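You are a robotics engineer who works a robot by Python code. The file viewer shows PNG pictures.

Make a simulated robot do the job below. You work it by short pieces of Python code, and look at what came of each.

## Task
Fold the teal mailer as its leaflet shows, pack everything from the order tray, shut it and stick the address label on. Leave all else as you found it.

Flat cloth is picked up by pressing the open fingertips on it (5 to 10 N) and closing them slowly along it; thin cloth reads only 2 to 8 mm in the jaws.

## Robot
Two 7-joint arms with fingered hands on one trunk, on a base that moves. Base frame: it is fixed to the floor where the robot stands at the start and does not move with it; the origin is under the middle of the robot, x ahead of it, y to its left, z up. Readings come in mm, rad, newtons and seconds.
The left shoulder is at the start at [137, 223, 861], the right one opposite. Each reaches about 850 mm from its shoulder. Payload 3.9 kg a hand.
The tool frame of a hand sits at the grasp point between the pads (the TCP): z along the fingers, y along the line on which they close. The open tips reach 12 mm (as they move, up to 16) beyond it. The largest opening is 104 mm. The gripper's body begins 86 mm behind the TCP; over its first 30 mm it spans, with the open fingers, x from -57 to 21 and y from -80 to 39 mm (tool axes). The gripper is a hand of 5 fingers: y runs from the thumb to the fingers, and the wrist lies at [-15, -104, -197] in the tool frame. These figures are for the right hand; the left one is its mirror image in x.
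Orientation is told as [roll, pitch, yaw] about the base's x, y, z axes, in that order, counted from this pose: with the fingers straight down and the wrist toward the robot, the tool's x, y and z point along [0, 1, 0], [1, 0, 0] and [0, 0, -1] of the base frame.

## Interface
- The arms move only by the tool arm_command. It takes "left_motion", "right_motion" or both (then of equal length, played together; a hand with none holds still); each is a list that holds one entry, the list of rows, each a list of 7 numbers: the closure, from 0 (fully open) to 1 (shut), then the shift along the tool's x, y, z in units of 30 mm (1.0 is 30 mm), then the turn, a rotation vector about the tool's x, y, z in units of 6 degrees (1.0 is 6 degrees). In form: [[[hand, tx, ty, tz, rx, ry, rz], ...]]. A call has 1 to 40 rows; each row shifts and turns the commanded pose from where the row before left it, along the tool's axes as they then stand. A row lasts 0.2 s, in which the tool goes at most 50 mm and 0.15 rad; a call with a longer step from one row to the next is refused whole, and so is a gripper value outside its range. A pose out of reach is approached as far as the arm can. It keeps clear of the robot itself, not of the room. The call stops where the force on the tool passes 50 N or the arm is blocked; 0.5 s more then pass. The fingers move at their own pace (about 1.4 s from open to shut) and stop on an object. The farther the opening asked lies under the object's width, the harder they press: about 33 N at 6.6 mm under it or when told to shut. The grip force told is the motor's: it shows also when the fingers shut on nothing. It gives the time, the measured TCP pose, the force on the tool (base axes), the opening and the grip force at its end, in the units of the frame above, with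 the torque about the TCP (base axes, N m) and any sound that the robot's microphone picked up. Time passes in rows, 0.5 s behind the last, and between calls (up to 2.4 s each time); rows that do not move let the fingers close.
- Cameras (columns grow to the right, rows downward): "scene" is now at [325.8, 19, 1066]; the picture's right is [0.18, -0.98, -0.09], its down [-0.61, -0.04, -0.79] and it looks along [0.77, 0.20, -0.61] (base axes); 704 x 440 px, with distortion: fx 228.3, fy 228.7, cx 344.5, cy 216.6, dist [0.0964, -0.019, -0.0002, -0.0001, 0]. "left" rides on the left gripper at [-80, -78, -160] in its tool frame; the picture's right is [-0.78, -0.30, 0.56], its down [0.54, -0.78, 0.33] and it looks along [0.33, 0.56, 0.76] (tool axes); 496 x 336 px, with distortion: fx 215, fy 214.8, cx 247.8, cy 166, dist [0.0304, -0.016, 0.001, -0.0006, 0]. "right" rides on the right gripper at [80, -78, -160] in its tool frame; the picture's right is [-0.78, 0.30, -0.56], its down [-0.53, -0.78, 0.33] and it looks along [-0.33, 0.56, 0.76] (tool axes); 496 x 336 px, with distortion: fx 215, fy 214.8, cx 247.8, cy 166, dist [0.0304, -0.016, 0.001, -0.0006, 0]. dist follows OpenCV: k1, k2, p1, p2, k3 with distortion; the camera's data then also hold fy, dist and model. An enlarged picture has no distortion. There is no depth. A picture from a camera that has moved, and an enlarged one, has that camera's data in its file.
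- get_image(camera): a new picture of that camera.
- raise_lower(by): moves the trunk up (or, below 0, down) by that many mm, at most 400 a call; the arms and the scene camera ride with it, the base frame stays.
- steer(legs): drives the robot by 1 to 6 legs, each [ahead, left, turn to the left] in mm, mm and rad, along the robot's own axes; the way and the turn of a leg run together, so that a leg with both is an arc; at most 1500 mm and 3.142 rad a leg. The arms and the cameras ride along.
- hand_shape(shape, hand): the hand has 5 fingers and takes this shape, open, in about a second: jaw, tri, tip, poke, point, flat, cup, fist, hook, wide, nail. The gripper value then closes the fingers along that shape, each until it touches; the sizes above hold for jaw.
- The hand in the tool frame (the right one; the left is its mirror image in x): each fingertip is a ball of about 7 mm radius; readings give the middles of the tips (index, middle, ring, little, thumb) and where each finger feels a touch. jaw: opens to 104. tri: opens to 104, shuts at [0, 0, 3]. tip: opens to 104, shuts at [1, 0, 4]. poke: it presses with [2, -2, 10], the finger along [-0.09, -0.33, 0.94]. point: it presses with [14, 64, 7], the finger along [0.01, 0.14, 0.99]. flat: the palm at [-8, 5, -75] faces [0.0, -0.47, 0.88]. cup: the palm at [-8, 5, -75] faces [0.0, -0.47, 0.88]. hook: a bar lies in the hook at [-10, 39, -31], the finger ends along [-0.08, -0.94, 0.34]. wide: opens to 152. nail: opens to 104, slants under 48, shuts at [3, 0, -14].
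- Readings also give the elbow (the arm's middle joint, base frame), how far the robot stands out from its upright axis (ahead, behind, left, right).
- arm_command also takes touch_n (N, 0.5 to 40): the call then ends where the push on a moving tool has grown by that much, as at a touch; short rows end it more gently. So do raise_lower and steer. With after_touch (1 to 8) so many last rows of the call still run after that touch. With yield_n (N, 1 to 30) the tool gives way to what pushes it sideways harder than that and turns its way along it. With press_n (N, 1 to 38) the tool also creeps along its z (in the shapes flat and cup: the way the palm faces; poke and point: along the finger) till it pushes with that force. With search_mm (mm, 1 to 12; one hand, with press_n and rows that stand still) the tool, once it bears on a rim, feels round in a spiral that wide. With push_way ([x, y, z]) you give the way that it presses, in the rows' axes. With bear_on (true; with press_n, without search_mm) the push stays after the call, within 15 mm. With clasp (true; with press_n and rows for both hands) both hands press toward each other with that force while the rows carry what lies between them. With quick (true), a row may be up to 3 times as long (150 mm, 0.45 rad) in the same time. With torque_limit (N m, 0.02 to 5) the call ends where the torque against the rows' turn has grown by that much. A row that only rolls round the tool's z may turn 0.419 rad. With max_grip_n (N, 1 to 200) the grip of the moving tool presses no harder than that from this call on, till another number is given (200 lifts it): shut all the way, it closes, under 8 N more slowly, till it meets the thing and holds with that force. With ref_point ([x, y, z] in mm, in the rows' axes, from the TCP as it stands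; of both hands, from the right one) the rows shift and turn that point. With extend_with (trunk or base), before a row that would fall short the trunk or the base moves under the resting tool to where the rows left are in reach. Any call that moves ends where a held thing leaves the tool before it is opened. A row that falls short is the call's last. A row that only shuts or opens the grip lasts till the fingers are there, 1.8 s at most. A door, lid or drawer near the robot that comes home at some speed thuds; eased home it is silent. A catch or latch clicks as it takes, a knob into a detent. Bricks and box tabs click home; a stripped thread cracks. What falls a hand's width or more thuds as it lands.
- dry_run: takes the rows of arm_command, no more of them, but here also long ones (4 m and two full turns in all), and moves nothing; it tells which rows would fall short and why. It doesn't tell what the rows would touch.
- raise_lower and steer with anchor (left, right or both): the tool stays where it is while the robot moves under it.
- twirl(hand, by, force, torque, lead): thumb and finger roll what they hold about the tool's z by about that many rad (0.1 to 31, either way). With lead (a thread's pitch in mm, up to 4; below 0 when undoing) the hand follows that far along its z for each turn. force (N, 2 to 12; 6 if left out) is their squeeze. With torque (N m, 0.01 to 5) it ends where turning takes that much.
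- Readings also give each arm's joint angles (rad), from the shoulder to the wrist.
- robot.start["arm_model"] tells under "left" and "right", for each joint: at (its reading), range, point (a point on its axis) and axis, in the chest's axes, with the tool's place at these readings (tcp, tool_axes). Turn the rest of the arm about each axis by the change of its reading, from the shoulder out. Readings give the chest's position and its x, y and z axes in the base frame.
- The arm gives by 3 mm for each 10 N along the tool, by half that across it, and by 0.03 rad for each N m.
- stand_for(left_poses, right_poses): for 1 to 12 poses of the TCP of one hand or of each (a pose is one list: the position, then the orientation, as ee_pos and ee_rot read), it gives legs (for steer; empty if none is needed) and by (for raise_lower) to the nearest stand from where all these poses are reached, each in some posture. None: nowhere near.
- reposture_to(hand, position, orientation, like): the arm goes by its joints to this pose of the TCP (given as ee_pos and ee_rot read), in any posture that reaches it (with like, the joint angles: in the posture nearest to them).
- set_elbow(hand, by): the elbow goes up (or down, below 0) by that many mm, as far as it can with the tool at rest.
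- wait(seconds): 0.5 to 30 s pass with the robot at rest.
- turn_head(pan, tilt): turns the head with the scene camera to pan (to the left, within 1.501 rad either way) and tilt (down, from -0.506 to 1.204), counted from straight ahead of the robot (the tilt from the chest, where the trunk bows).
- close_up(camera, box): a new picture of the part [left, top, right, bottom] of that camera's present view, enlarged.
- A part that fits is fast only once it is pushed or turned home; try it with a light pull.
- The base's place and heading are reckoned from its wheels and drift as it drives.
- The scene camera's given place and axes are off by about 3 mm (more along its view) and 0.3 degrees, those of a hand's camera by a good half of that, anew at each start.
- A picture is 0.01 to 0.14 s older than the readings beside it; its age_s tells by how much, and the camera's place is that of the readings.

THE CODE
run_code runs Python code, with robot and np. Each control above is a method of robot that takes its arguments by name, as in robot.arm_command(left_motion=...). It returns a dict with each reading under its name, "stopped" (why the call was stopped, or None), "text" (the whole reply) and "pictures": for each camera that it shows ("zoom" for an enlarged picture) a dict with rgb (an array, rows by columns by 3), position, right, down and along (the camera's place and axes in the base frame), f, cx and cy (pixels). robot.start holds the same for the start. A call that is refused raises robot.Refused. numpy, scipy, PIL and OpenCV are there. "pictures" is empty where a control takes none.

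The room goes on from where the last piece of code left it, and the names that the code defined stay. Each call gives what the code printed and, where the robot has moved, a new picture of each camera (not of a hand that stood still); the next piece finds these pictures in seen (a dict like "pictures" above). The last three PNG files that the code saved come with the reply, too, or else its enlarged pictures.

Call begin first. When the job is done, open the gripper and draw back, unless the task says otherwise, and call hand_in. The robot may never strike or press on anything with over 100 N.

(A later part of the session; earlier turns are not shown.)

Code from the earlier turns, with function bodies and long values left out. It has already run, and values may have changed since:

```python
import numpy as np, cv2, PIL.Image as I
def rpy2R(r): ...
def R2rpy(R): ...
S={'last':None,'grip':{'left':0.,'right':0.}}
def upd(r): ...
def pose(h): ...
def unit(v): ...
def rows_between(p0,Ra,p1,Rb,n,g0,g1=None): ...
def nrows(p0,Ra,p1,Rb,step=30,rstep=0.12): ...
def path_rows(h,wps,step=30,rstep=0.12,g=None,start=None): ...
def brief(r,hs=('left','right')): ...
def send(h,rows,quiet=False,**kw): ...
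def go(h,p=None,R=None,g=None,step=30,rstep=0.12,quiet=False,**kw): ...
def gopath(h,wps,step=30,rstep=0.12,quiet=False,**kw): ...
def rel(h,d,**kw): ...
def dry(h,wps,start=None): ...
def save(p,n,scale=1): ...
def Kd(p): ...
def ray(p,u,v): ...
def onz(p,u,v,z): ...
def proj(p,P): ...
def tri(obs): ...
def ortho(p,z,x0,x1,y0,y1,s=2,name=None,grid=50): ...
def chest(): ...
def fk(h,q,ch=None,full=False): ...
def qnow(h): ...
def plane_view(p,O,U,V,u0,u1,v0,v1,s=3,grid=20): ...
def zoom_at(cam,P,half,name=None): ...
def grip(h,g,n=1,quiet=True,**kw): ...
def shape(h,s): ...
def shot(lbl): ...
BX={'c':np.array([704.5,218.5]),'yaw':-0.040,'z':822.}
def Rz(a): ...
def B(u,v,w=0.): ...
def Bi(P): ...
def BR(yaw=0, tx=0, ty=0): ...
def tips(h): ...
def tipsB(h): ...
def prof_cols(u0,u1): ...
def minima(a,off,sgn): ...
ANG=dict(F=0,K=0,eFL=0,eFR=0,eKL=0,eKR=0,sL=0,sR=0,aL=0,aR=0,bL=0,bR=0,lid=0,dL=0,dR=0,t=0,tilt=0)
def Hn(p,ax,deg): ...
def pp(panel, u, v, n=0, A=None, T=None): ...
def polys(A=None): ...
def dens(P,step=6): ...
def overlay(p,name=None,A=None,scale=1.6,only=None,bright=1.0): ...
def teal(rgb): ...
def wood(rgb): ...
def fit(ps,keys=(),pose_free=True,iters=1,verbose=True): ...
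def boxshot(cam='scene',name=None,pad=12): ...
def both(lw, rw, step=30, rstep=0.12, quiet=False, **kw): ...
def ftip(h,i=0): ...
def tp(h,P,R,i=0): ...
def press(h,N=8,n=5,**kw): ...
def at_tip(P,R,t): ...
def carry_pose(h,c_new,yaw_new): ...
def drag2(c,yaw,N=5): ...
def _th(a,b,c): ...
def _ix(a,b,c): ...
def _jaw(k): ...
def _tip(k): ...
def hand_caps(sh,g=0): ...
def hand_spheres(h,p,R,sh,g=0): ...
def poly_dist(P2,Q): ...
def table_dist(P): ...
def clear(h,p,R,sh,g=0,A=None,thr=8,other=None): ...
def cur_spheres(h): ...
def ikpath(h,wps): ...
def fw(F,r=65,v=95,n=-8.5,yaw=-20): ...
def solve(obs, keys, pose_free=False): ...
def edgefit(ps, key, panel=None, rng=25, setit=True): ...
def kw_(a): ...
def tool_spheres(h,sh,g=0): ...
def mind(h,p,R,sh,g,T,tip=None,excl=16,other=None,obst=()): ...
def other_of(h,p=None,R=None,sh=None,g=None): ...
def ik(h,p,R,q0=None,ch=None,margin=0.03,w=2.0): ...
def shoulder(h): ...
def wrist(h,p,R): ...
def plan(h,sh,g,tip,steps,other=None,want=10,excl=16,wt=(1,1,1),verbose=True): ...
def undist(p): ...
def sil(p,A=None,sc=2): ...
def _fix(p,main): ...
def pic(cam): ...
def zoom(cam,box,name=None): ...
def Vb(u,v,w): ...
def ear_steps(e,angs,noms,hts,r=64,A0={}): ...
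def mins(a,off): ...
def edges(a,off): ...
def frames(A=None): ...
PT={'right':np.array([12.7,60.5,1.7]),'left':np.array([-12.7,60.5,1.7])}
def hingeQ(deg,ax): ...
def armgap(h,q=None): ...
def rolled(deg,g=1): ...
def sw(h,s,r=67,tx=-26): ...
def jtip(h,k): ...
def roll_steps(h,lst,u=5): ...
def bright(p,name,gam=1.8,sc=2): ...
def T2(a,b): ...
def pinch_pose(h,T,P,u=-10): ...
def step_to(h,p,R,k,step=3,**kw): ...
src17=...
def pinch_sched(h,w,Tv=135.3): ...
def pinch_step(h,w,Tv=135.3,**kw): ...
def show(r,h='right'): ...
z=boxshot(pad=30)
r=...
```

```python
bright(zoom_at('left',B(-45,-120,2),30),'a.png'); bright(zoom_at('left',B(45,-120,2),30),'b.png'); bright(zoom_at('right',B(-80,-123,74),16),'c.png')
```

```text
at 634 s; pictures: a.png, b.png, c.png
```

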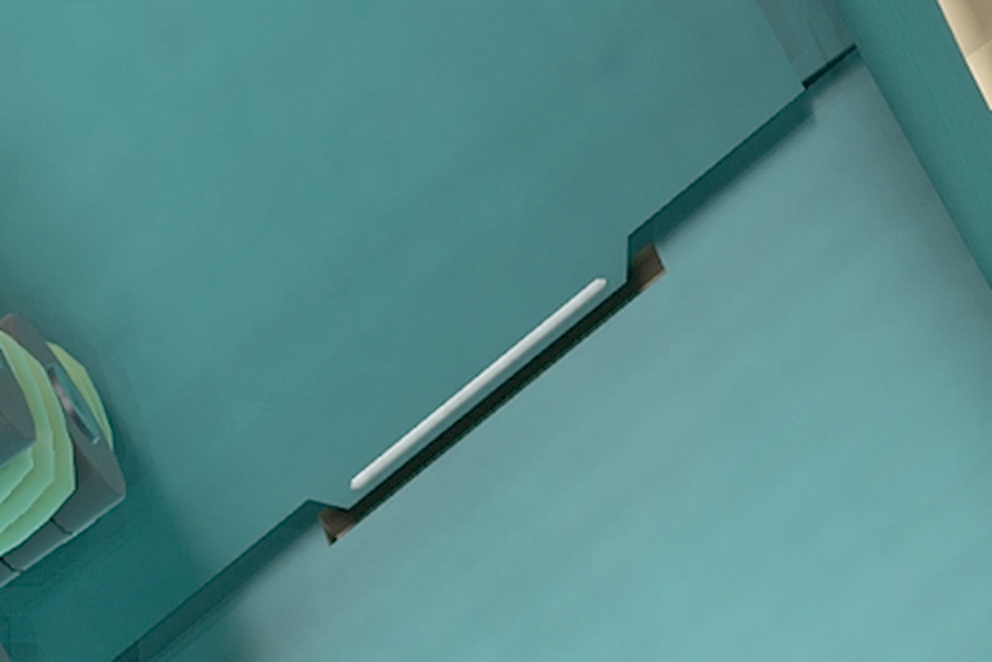

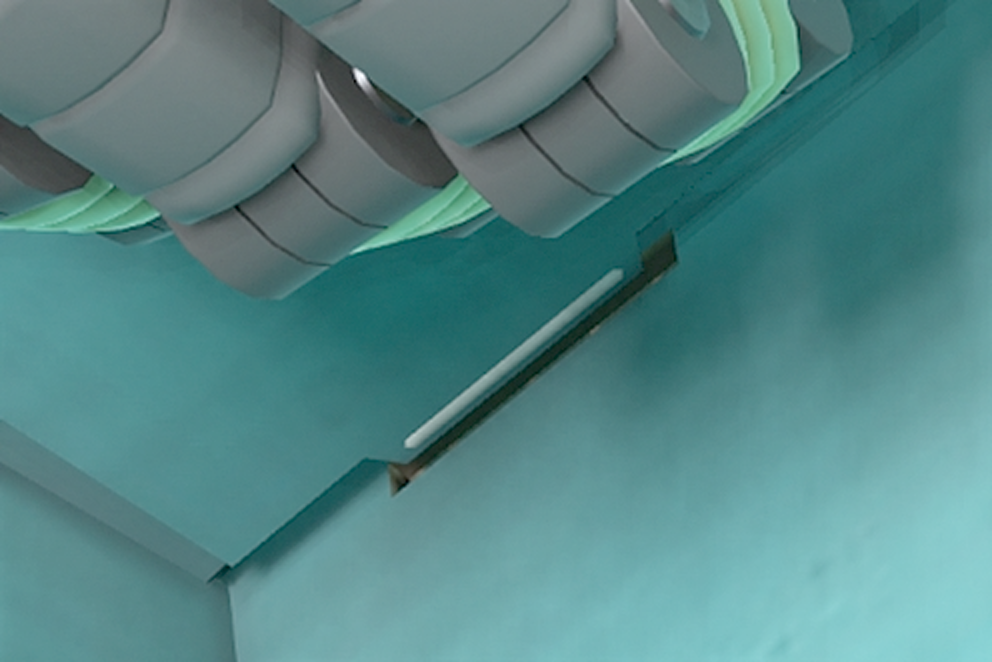

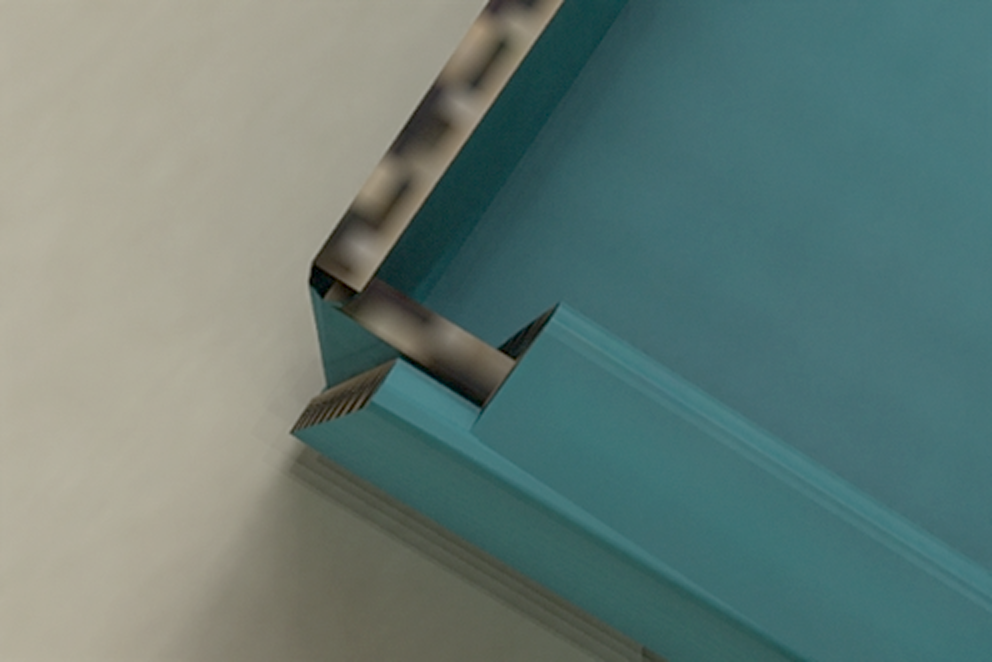

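```python
k=S['grip']['right']
r=grip('right',k,n=4,max_grip_n=5); show(r)
r=go('right',B(8,-123.5,33),BR(90,0),step=2.5,rstep=0.05,touch_n=16,quiet=True); show(r)
ANG.update(aR=68,bR=112); z=boxshot(pad=30); fit(z,['K']); edgefit(z,'F')
stp=[(B(-55,-122,86),{},(-50,8,0))]
wp=plan('left','point',0,PT['left'],stp,other_of('right'),want=12)
bright(zoom_at('left',B(0,-120,30),90),'c.png')
```

```text
F [ 1.9 -3.9  3.2] w 14.4 gf 5.4 mid [   1. -113.   25.] thumb [ -10.5 -135.4   36.4] [0, 2, 4]  []
F [-3.5 -0.4 -0.7] w 7.3 gf 4.5 mid [  16.8 -113.5   28.5] thumb [   4.4 -136.    29.3] [0, 2, 3, 4]  []
fit c [664.422 238.994] yaw 0.089 {'K': 84.2} score 0.994
F 86.0 0.242
[ -55. -122.   86.] [-48.   6.   1.] 12.0 other ik 0.0 0.0 [ 1.8  0.3 -1.6  2.   1.2 -1.2  1. ]
at 637 s; pictures: scene, right, c.png
```

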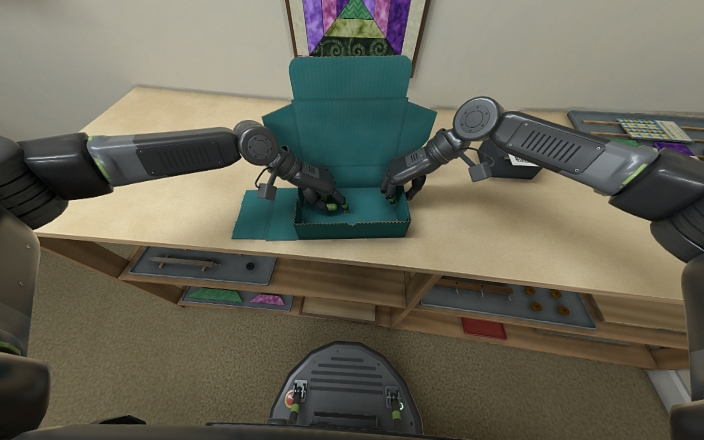

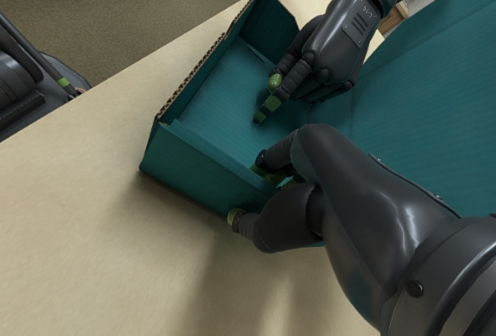

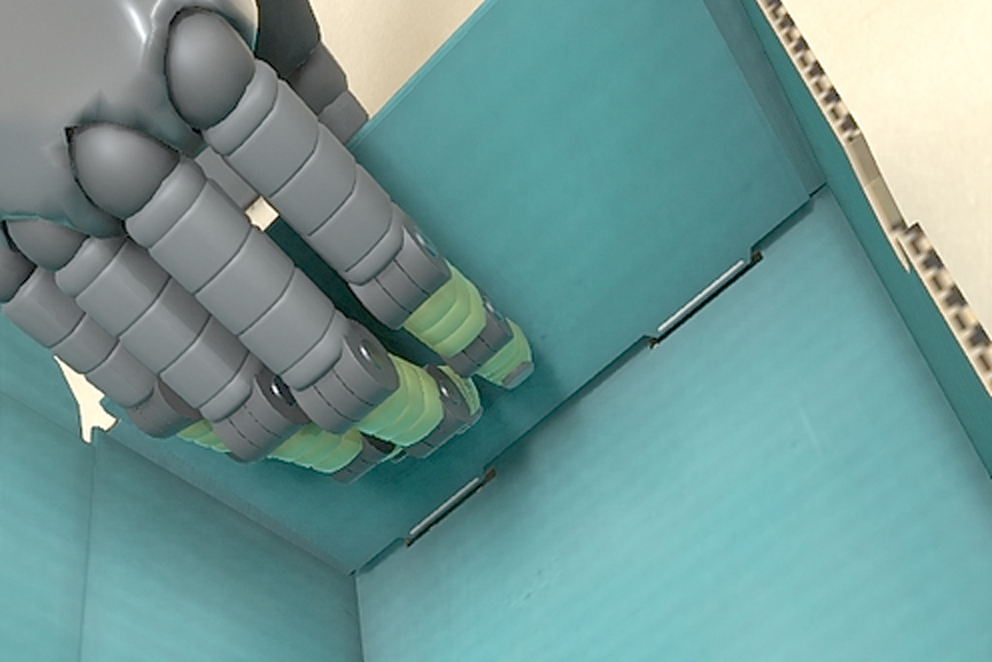

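```python
p,R=pose('left'); pw,Rw=wp[0]
way=[(p+[0,0,15],R),(p+Vb(-15,0,105),R),(pw+Vb(-10,50,25),Rw),(pw+[0,0,10],Rw)]
oth=other_of('right')
for w_ in way: print(mind('left',*w_,'point',0,frames(),PT['left'],other=oth))
print(dry('left',way))
gopath('left',way[:1],step=5,quiet=True); gopath('left',way[1:3],step=15,quiet=True); gopath('left',way[3:],step=6,touch_n=4)
print(tipsB('left')[0])
z1=zoom_at('right',B(-60,-123,80),28); bright(z1,'a.png'); z2=zoom_at('left',B(-60,-123,80),28); bright(z2,'b.png')
```

```text
(np.float64(27.163658432946736), 'lid')
(np.float64(79.89577160145286), 'other')
(np.float64(39.41347690562226), 'other')
(np.float64(14.757425968814822), 'other')
every row is in reach
left fingertips at the last pose, as now bent (base frame): [[620.0, 107.0, 905.0], [590.0, 165.0, 971.0], [599.0, 178.0, 978.0], [608.0, 186.0, 983.0], [596.0, 123.0, 935.0]]
left pos [586.6, 162.0, 928.9] rot [0.016, 0.108, -0.757] F [-0.1, -0.8, 0.0] T [0.0, 0.04, 0.0] w 96.1 gf 0.1
  stopped: None | right_touch: [[6.1, 4.0, 5.3], [-11.3, 4.4, 4.1], -, [-41.4, 4.2, -11.7], [1.3, -5.4, 2.8]] ; left joints allow a turn about the tool's z of: [3.316, -2.443]
[ -53.292 -125.06    99.762]
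at 647 s; pictures: scene, left, a.png, b.png
```

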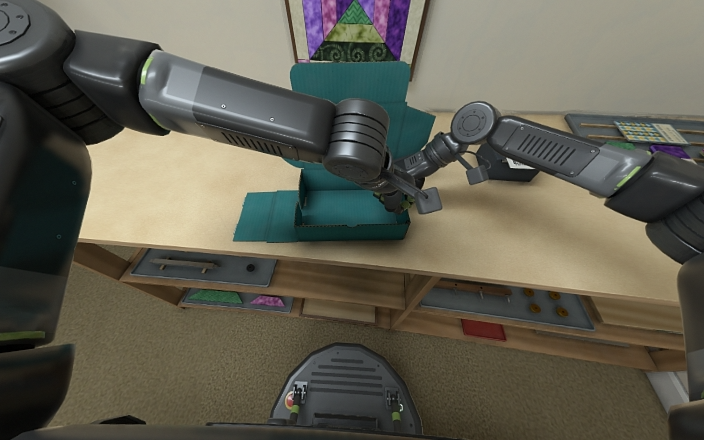

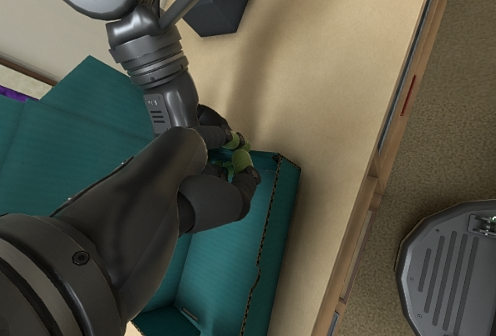

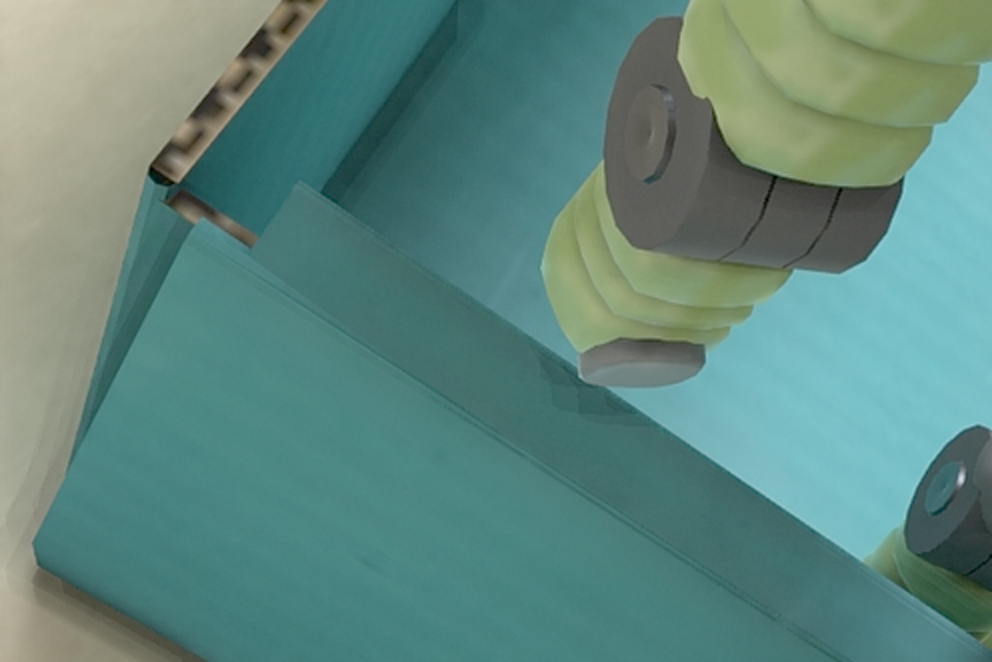

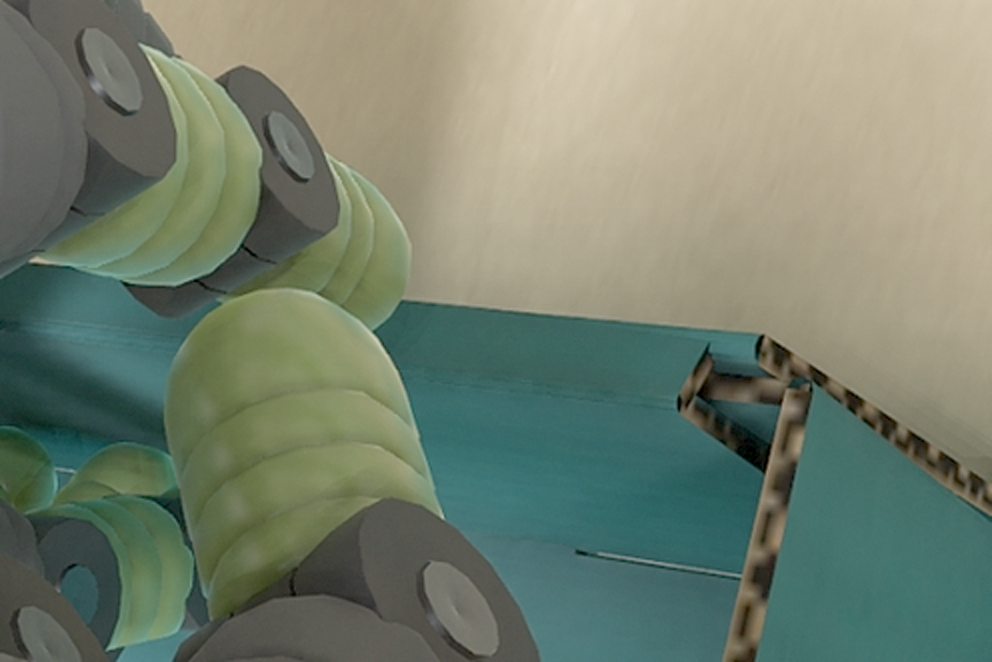

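```python
b_=T2((300,187),(683,405)); a_=T2((250,255),(708,347)); f_=T2((635,270),(350,268)); print(b_,a_,f_)
dv=(b_[0][1]-1.8)-f_[0][1]; print('dv',dv)
r=go('left',pose('left')[0]+Vb(0,np.clip(dv,-6,6),0),step=2,quiet=True)
r=rel('left',[0,0,-18],step=1.5,touch_n=3,quiet=True); print(tipsB('left')[0],r['left_contact_force'],r.get('left_touch'))
down=lambda h:list(map(float,pose(h)[1].T@[0,0,-1.]))
for N in (10,18):
    r=send('left',[[0,0,0,0,0,0,0]]*7,press_n=N,push_way=down('left'),bear_on=True); print(tipsB('left')[0])
z1=zoom_at('right',B(-60,-123,80),28); bright(z1,'a.png'); z2=zoom_at('left',B(-55,-120,0),25); bright(z2,'b.png')
```

```text
(array([ -78.2, -120. ,   78.5]), array([0.8, 0.8])) (array([ -78. , -125.9,   75.7]), array([1.3, 1.3])) (array([ -55.7, -123.2,   97.6]), array([0.1, 0.1]))
dv 1.4000000000000057
[ -54.552 -125.84    84.267] [-0.1, 0.1, 1.6] [[-13.1, 61.4, 4.7], None, None, None, None]
left pos [586.0, 161.8, 908.6] rot [0.01, 0.082, -0.763] F [-0.3, -1.1, 8.7] T [-0.48, -0.35, -0.08] w 0.1 gf 0.0
  stopped: None | left_mean force: [-0.22, -0.66, 6.54] ; left_still pressing with: 10 ; left_touch: [[-12.9, 61.4, 2.9], -, -, -, -] ; right_mean force: [0.18, -0.26, 0.04] ; right_touch: [[6.4, 4.1, 4.9], -, -, -, [-0.3, -6.4, 3.2]] ; left joints allow a turn about the tool's z of: [2.967, -2.443]
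[ -53.416 -126.045   81.89 ]
left pos [585.5, 163.9, 886.3] rot [0.015, 0.108, -0.756] F [0.0, 0.1, 1.1] T [-0.02, 0.03, 0.05] w 0.1 gf 0.1
  stopped: None | left_mean force: [0.01, -1.25, 6.09] ; left_still pressing with: 18 ; right_mean force: [0.41, 0.01, 0.03] ; right_touch: [[7.5, 5.6, 3.9], -, -, -, [-0.1, -4.4, 3.5]] ; left joints allow a turn about the tool's z of: [2.618, -2.443]
[ -55.649 -122.891   58.184]
at 654 s; pictures: scene, left, a.png, b.png
```

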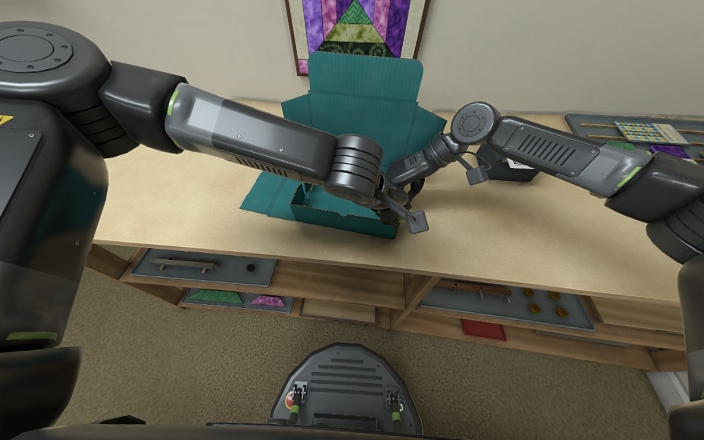

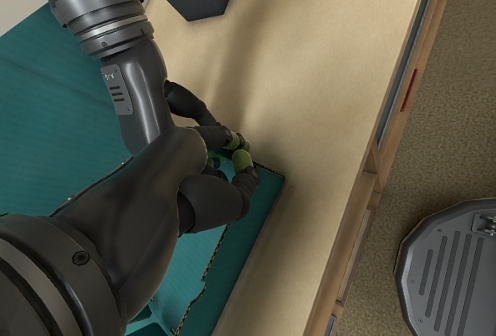

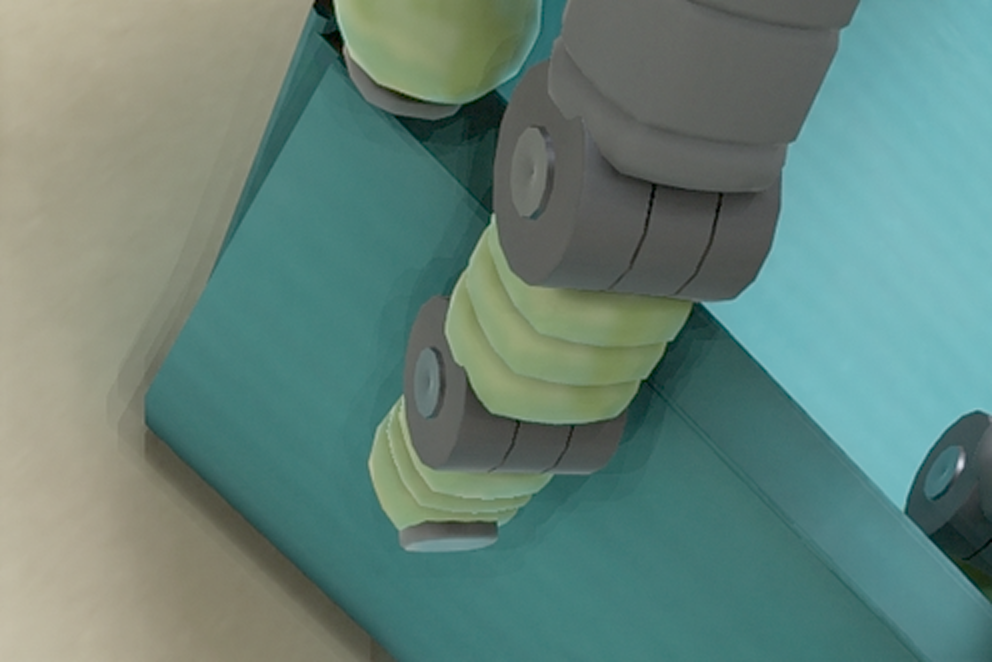

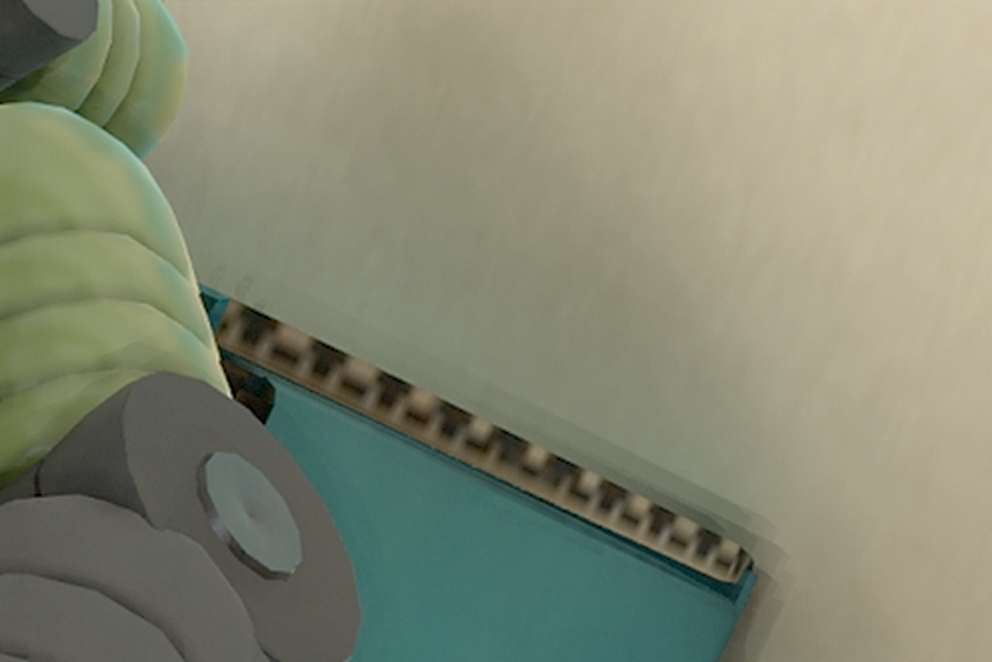

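```python
r=rel('left',[0,0,60],step=6); 
go('left',pose('left')[0]+Vb(-10,130,30),BR(-75,0),step=15,quiet=True)
BX['yaw']-=0.2; BX['c']=BX['c']+np.array([25,0]); z=boxshot(pad=35); fit(z,['K']); fit(z,['K']); edgefit(z,'F'); overlay(z,'a.png')
show(S['last']); bright(zoom_at('left',B(0,-120,20),90),'c.png')
```

```text
left pos [585.5, 165.3, 946.5] rot [0.016, 0.108, -0.756] F [0.3, -0.5, -0.3] T [-0.02, 0.02, 0.03] w 0.1 gf 0.1
  stopped: None | right_touch: [[7.3, 6.7, 3.8], -, -, -, [-0.7, -4.9, 3.2]] ; left joints allow a turn about the tool's z of: [2.967, -2.443]
fit c [693.746 240.351] yaw -0.143 {'K': 84.1} score 0.995
fit c [693.746 240.351] yaw -0.143 {'K': 84.1} score 0.995
F 86.0 0.185
F [0.6 0.3 0.2] w 6.8 gf 0.7 mid [  13.3 -110.    26.4] thumb [   7.2 -134.4   27.8] [0, 4]  []
at 659 s; pictures: scene, left, a.png, c.png
```

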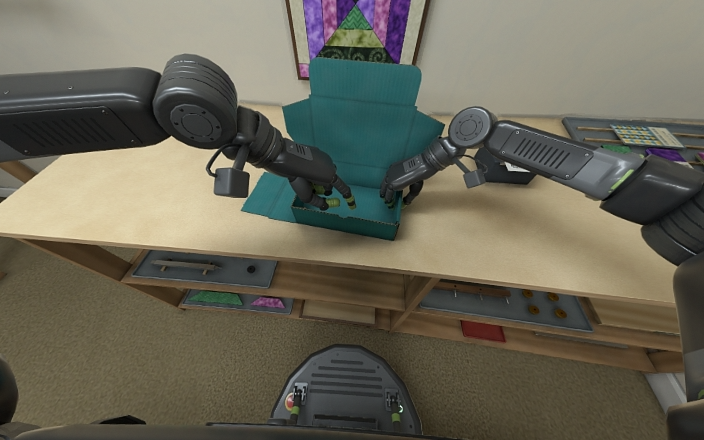

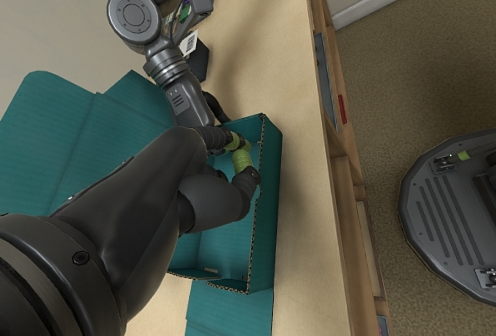

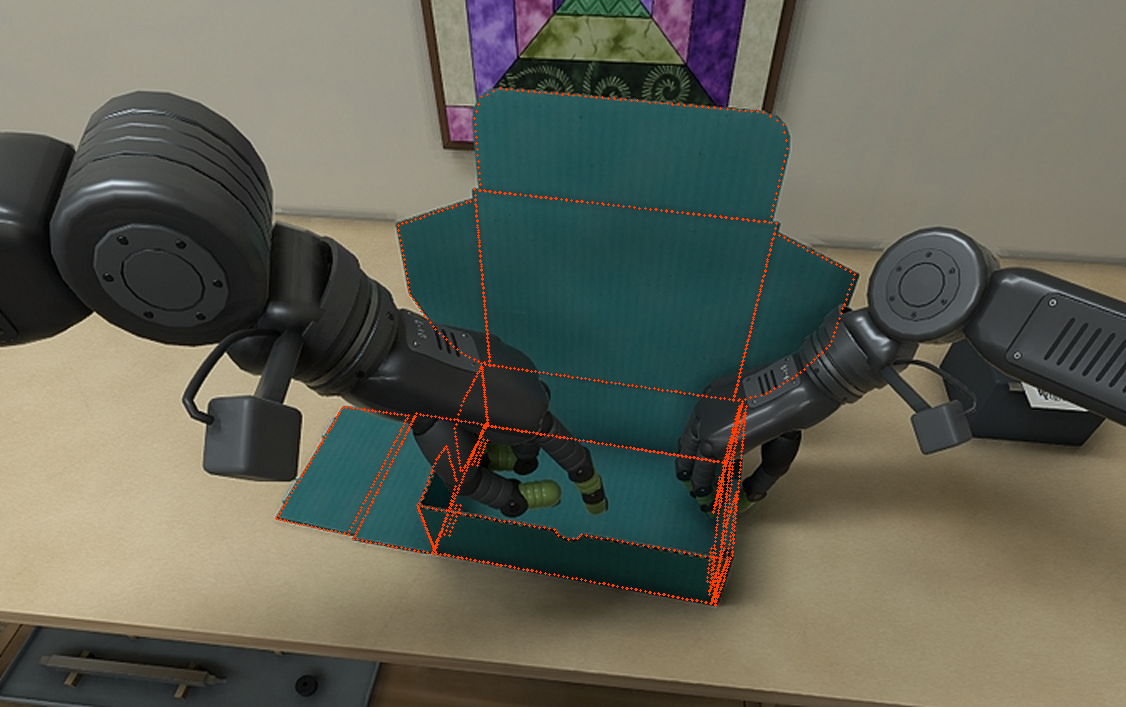

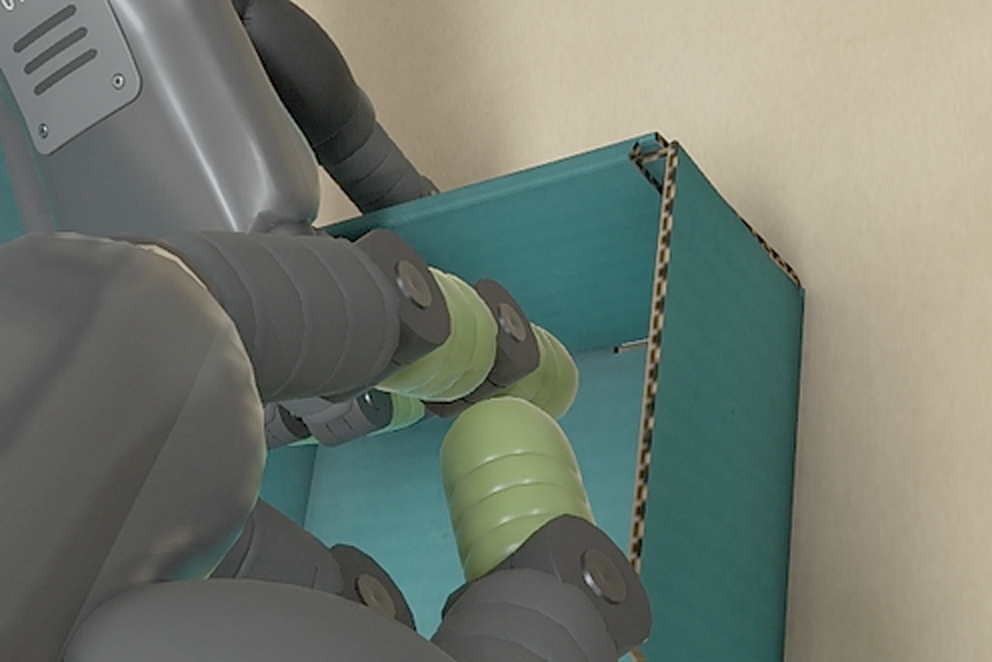

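```python
go('left',B(5,110,125),BR(-85,-5),step=15,quiet=True)
bright(zoom_at('left',B(-45,-120,2),28),'a.png'); bright(zoom_at('left',B(45,-120,2),28),'b.png'); bright(zoom_at('right',B(-75,-123,74),16),'c.png')
```

```text
at 662 s; pictures: scene, left, a.png, b.png, c.png
```

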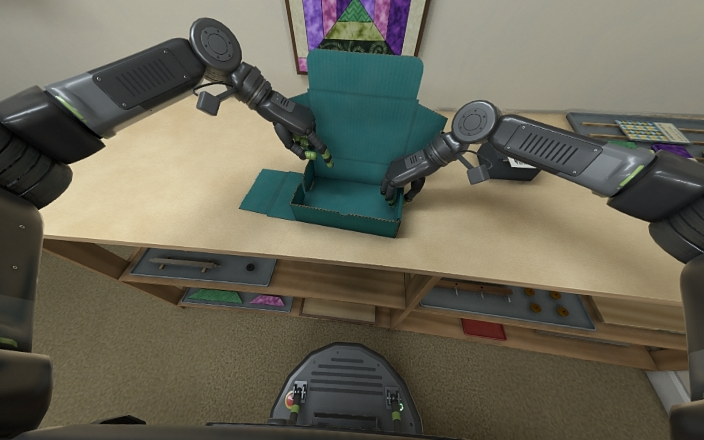

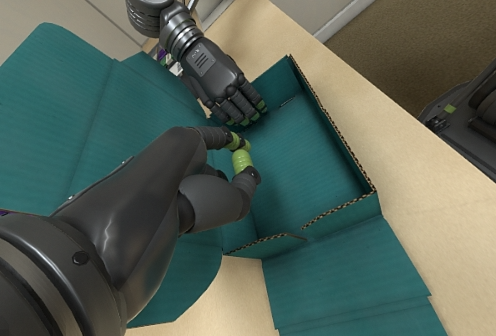

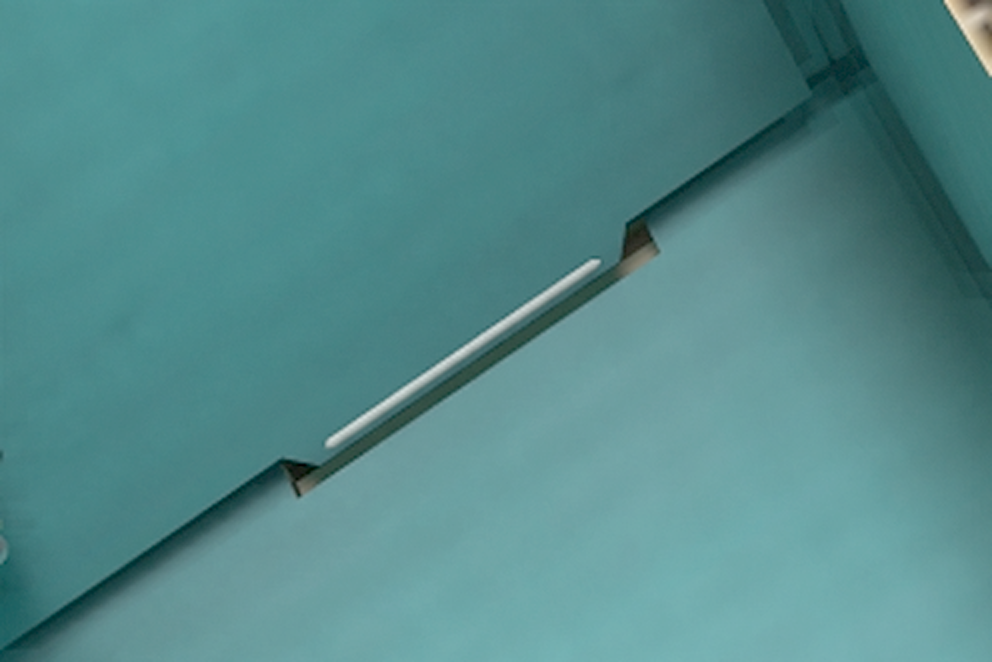

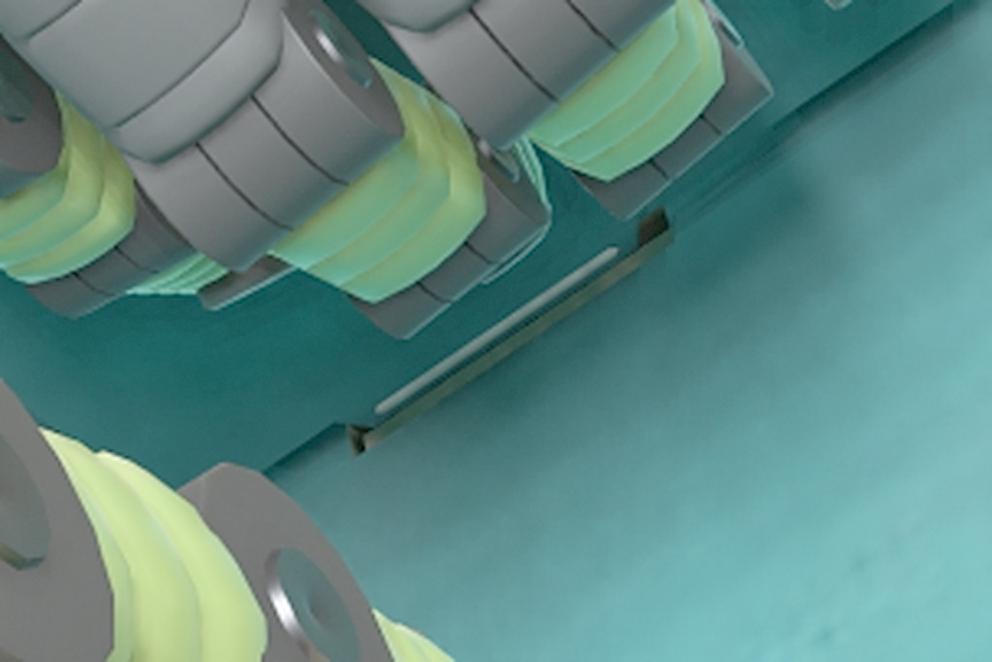

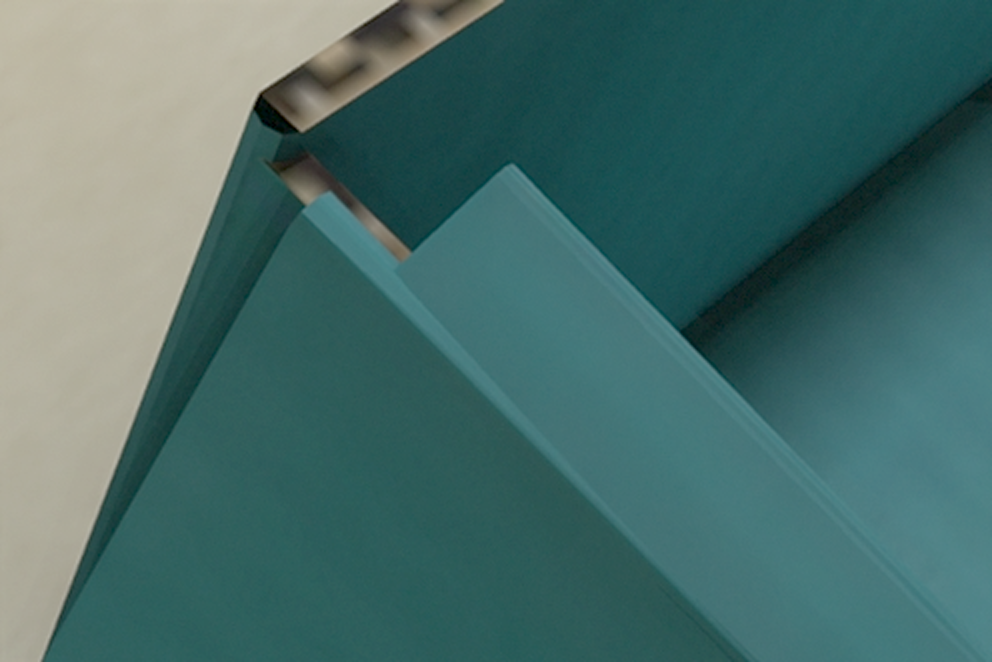

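```python
r=grip('right',1-22/104,n=4); show(r); brief(r,('right',))
bright(zoom_at('left',B(-45,-120,2),28),'a.png')
```

```text
F [ 0.5 -0.3  0.5] w 23.1 gf 3.2 mid [  11.8 -103.    28.2] thumb [   9.3 -138.5   29.4] [0, 4]  []
right pos [681.5, 118.6, 853.1] rot [0.003, 0.005, 1.66] F [0.4, -0.4, 0.5] T [0.0, 0.0, -0.03] w 23.1 gf 3.2
  stopped: None | left_mean force: [0.04, 0.04, 0.03] ; right_mean force: [0.0, 0.21, 0.04] ; right_touch: [[7.2, 14.9, 4.6], -, -, -, [-1.3, -9.8, 2.9]] ; right joints allow a turn about the tool's z of: [3.491, -2.269]
at 665 s; pictures: scene, right, a.png
```

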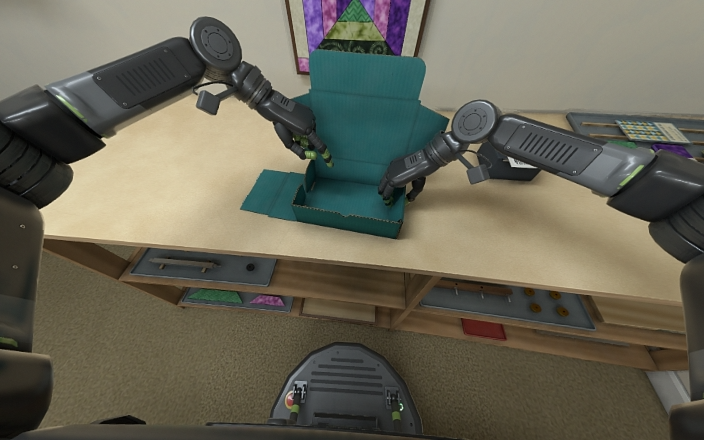

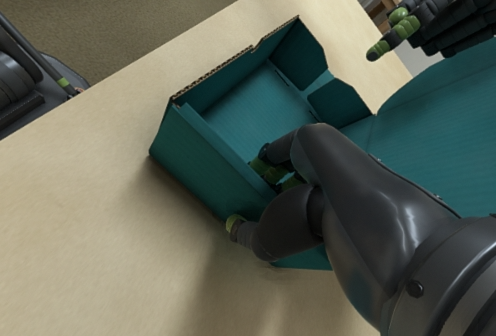

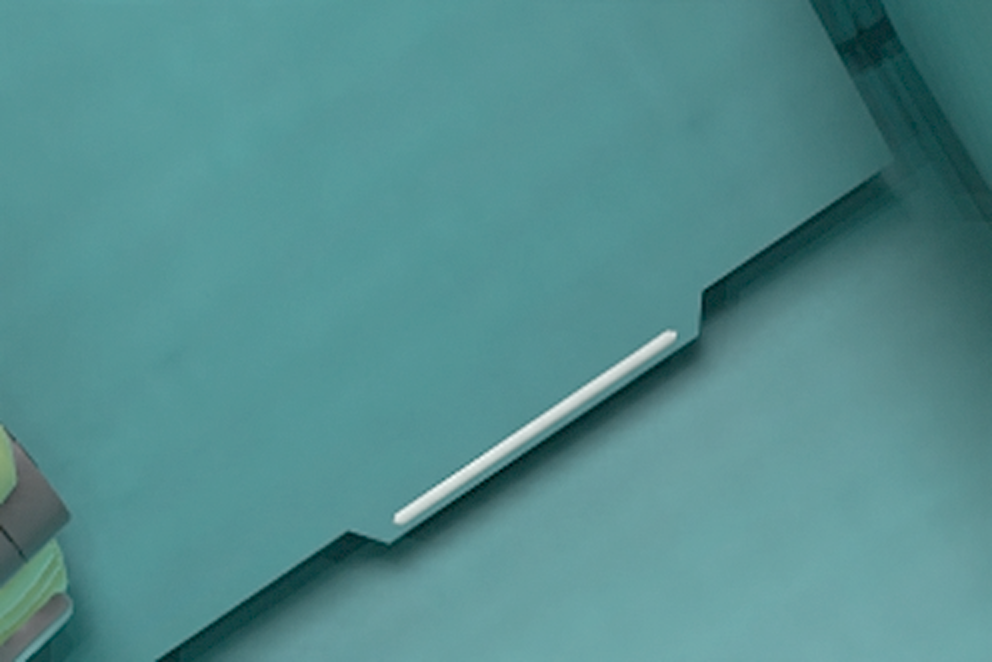

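```python
z=boxshot(pad=35); fit(z,['K'])
go('right',B(10,-121,33),BR(90,0),step=2,rstep=0.04,quiet=True)
r=grip('right',1.0,n=1,max_grip_n=7); r=grip('right',1.0,n=3); show(r)
z=boxshot(pad=35); fit(z,['K']); show(r)
bright(zoom_at('left',B(-45,-120,2),28),'a.png')
stp=[(B(-52,-121,86),{},(-8,5,0))]
wp=plan('left','point',0,PT['left'],stp,other_of('right'),want=12)
p,R=pose('left'); pw,Rw=wp[0]
way=[(pw+Vb(-20,110,45),BR(-40,3)),(pw+Vb(-10,30,25),Rw),(pw+[0,0,10],Rw)]
for w_ in way: print(mind('left',*w_,'point',0,frames(),PT['left'],other=other_of('right')))
print(dry('left',way))
```

```text
fit c [692.396 235.794] yaw -0.1357 {'K': 84.2} score 0.995
F [-0.5  0.  -0.2] w 14.4 gf 7.0 mid [  22.4 -109.7   30.4] thumb [  11.8 -130.9   32.2] [0, 1, 2, 4]  []
fit c [697.359 237.208] yaw -0.1456 {'K': 83.5} score 0.994
F [-0.5  0.  -0.2] w 14.4 gf 7.0 mid [  18.8 -111.6   30.4] thumb [   8.4 -132.9   32.2] [0, 1, 2, 4]  []
[ -52. -121.   86.] [-8.  5.  0.] 20.1 aR ik 0.0 0.0 [ 1.5  0.2 -1.4  2.   0.9 -1.7  1.4]
(np.float64(70.20799652935746), 'F')
(np.float64(33.94074053016648), 'other')
(np.float64(25.14055079863573), 'other')
every row is in reach
left fingertips at the last pose, as now bent (base frame): [[631.0, 124.0, 920.0], [577.0, 165.0, 982.0], [578.0, 180.0, 989.0], [582.0, 191.0, 993.0], [603.0, 128.0, 949.0]]
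at 669 s; pictures: scene, right, a.png
```

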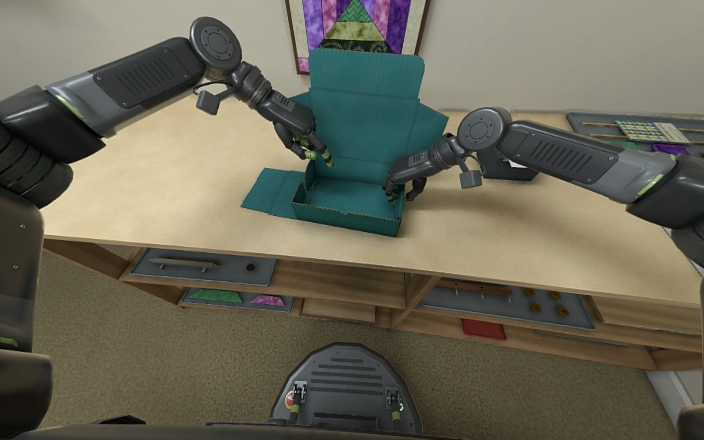

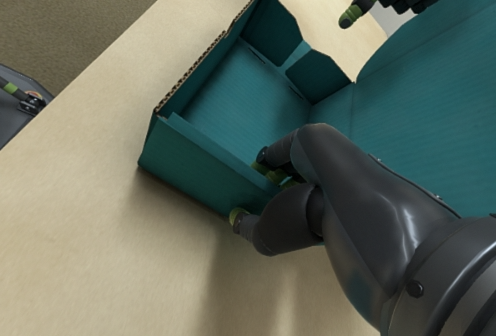

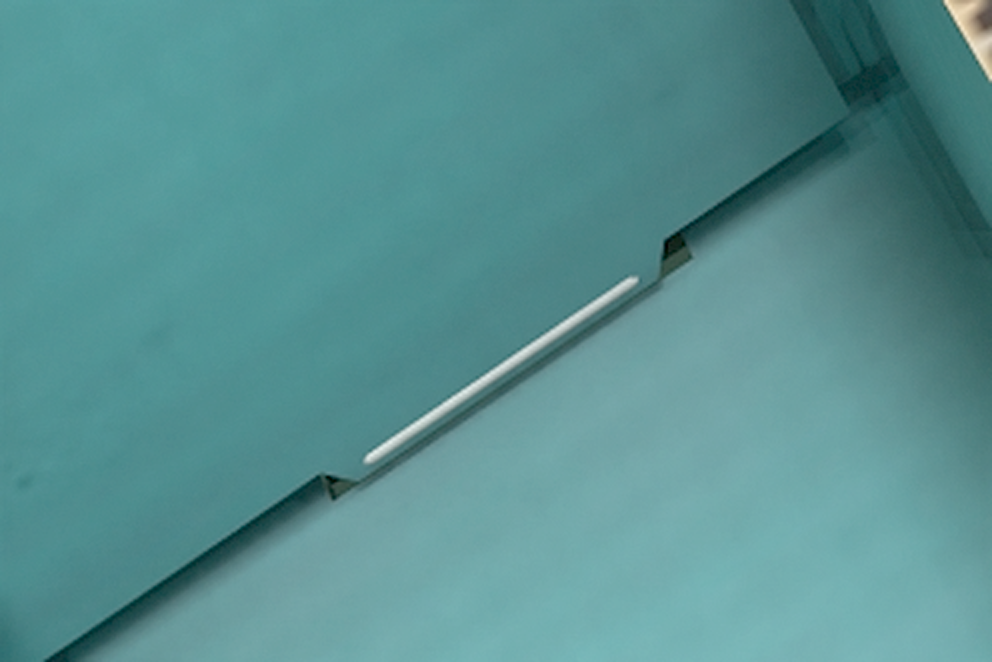

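```python
r=grip('right',1.0,n=5,max_grip_n=11); show(r)
bright(zoom_at('left',B(-45,-120,2),28),'c.png')
gopath('left',way[:2],step=15,quiet=True); gopath('left',way[2:],step=5,touch_n=4,quiet=True)
print(tipsB('left')[0])
z1=zoom_at('right',B(-62,-123,84),28); bright(z1,'a.png'); z2=zoom_at('left',B(-62,-123,84),28); bright(z2,'b.png')
```

```text
F [-0.   0.3  0.2] w 10.1 gf 11.3 mid [  18.9 -112.4   29.9] thumb [   8.8 -132.4   31.2] [0, 1, 2, 3, 4]  []
[ -52.53 -122.44   95.52]
at 676 s; pictures: scene, right, left, c.png, a.png, b.png
```

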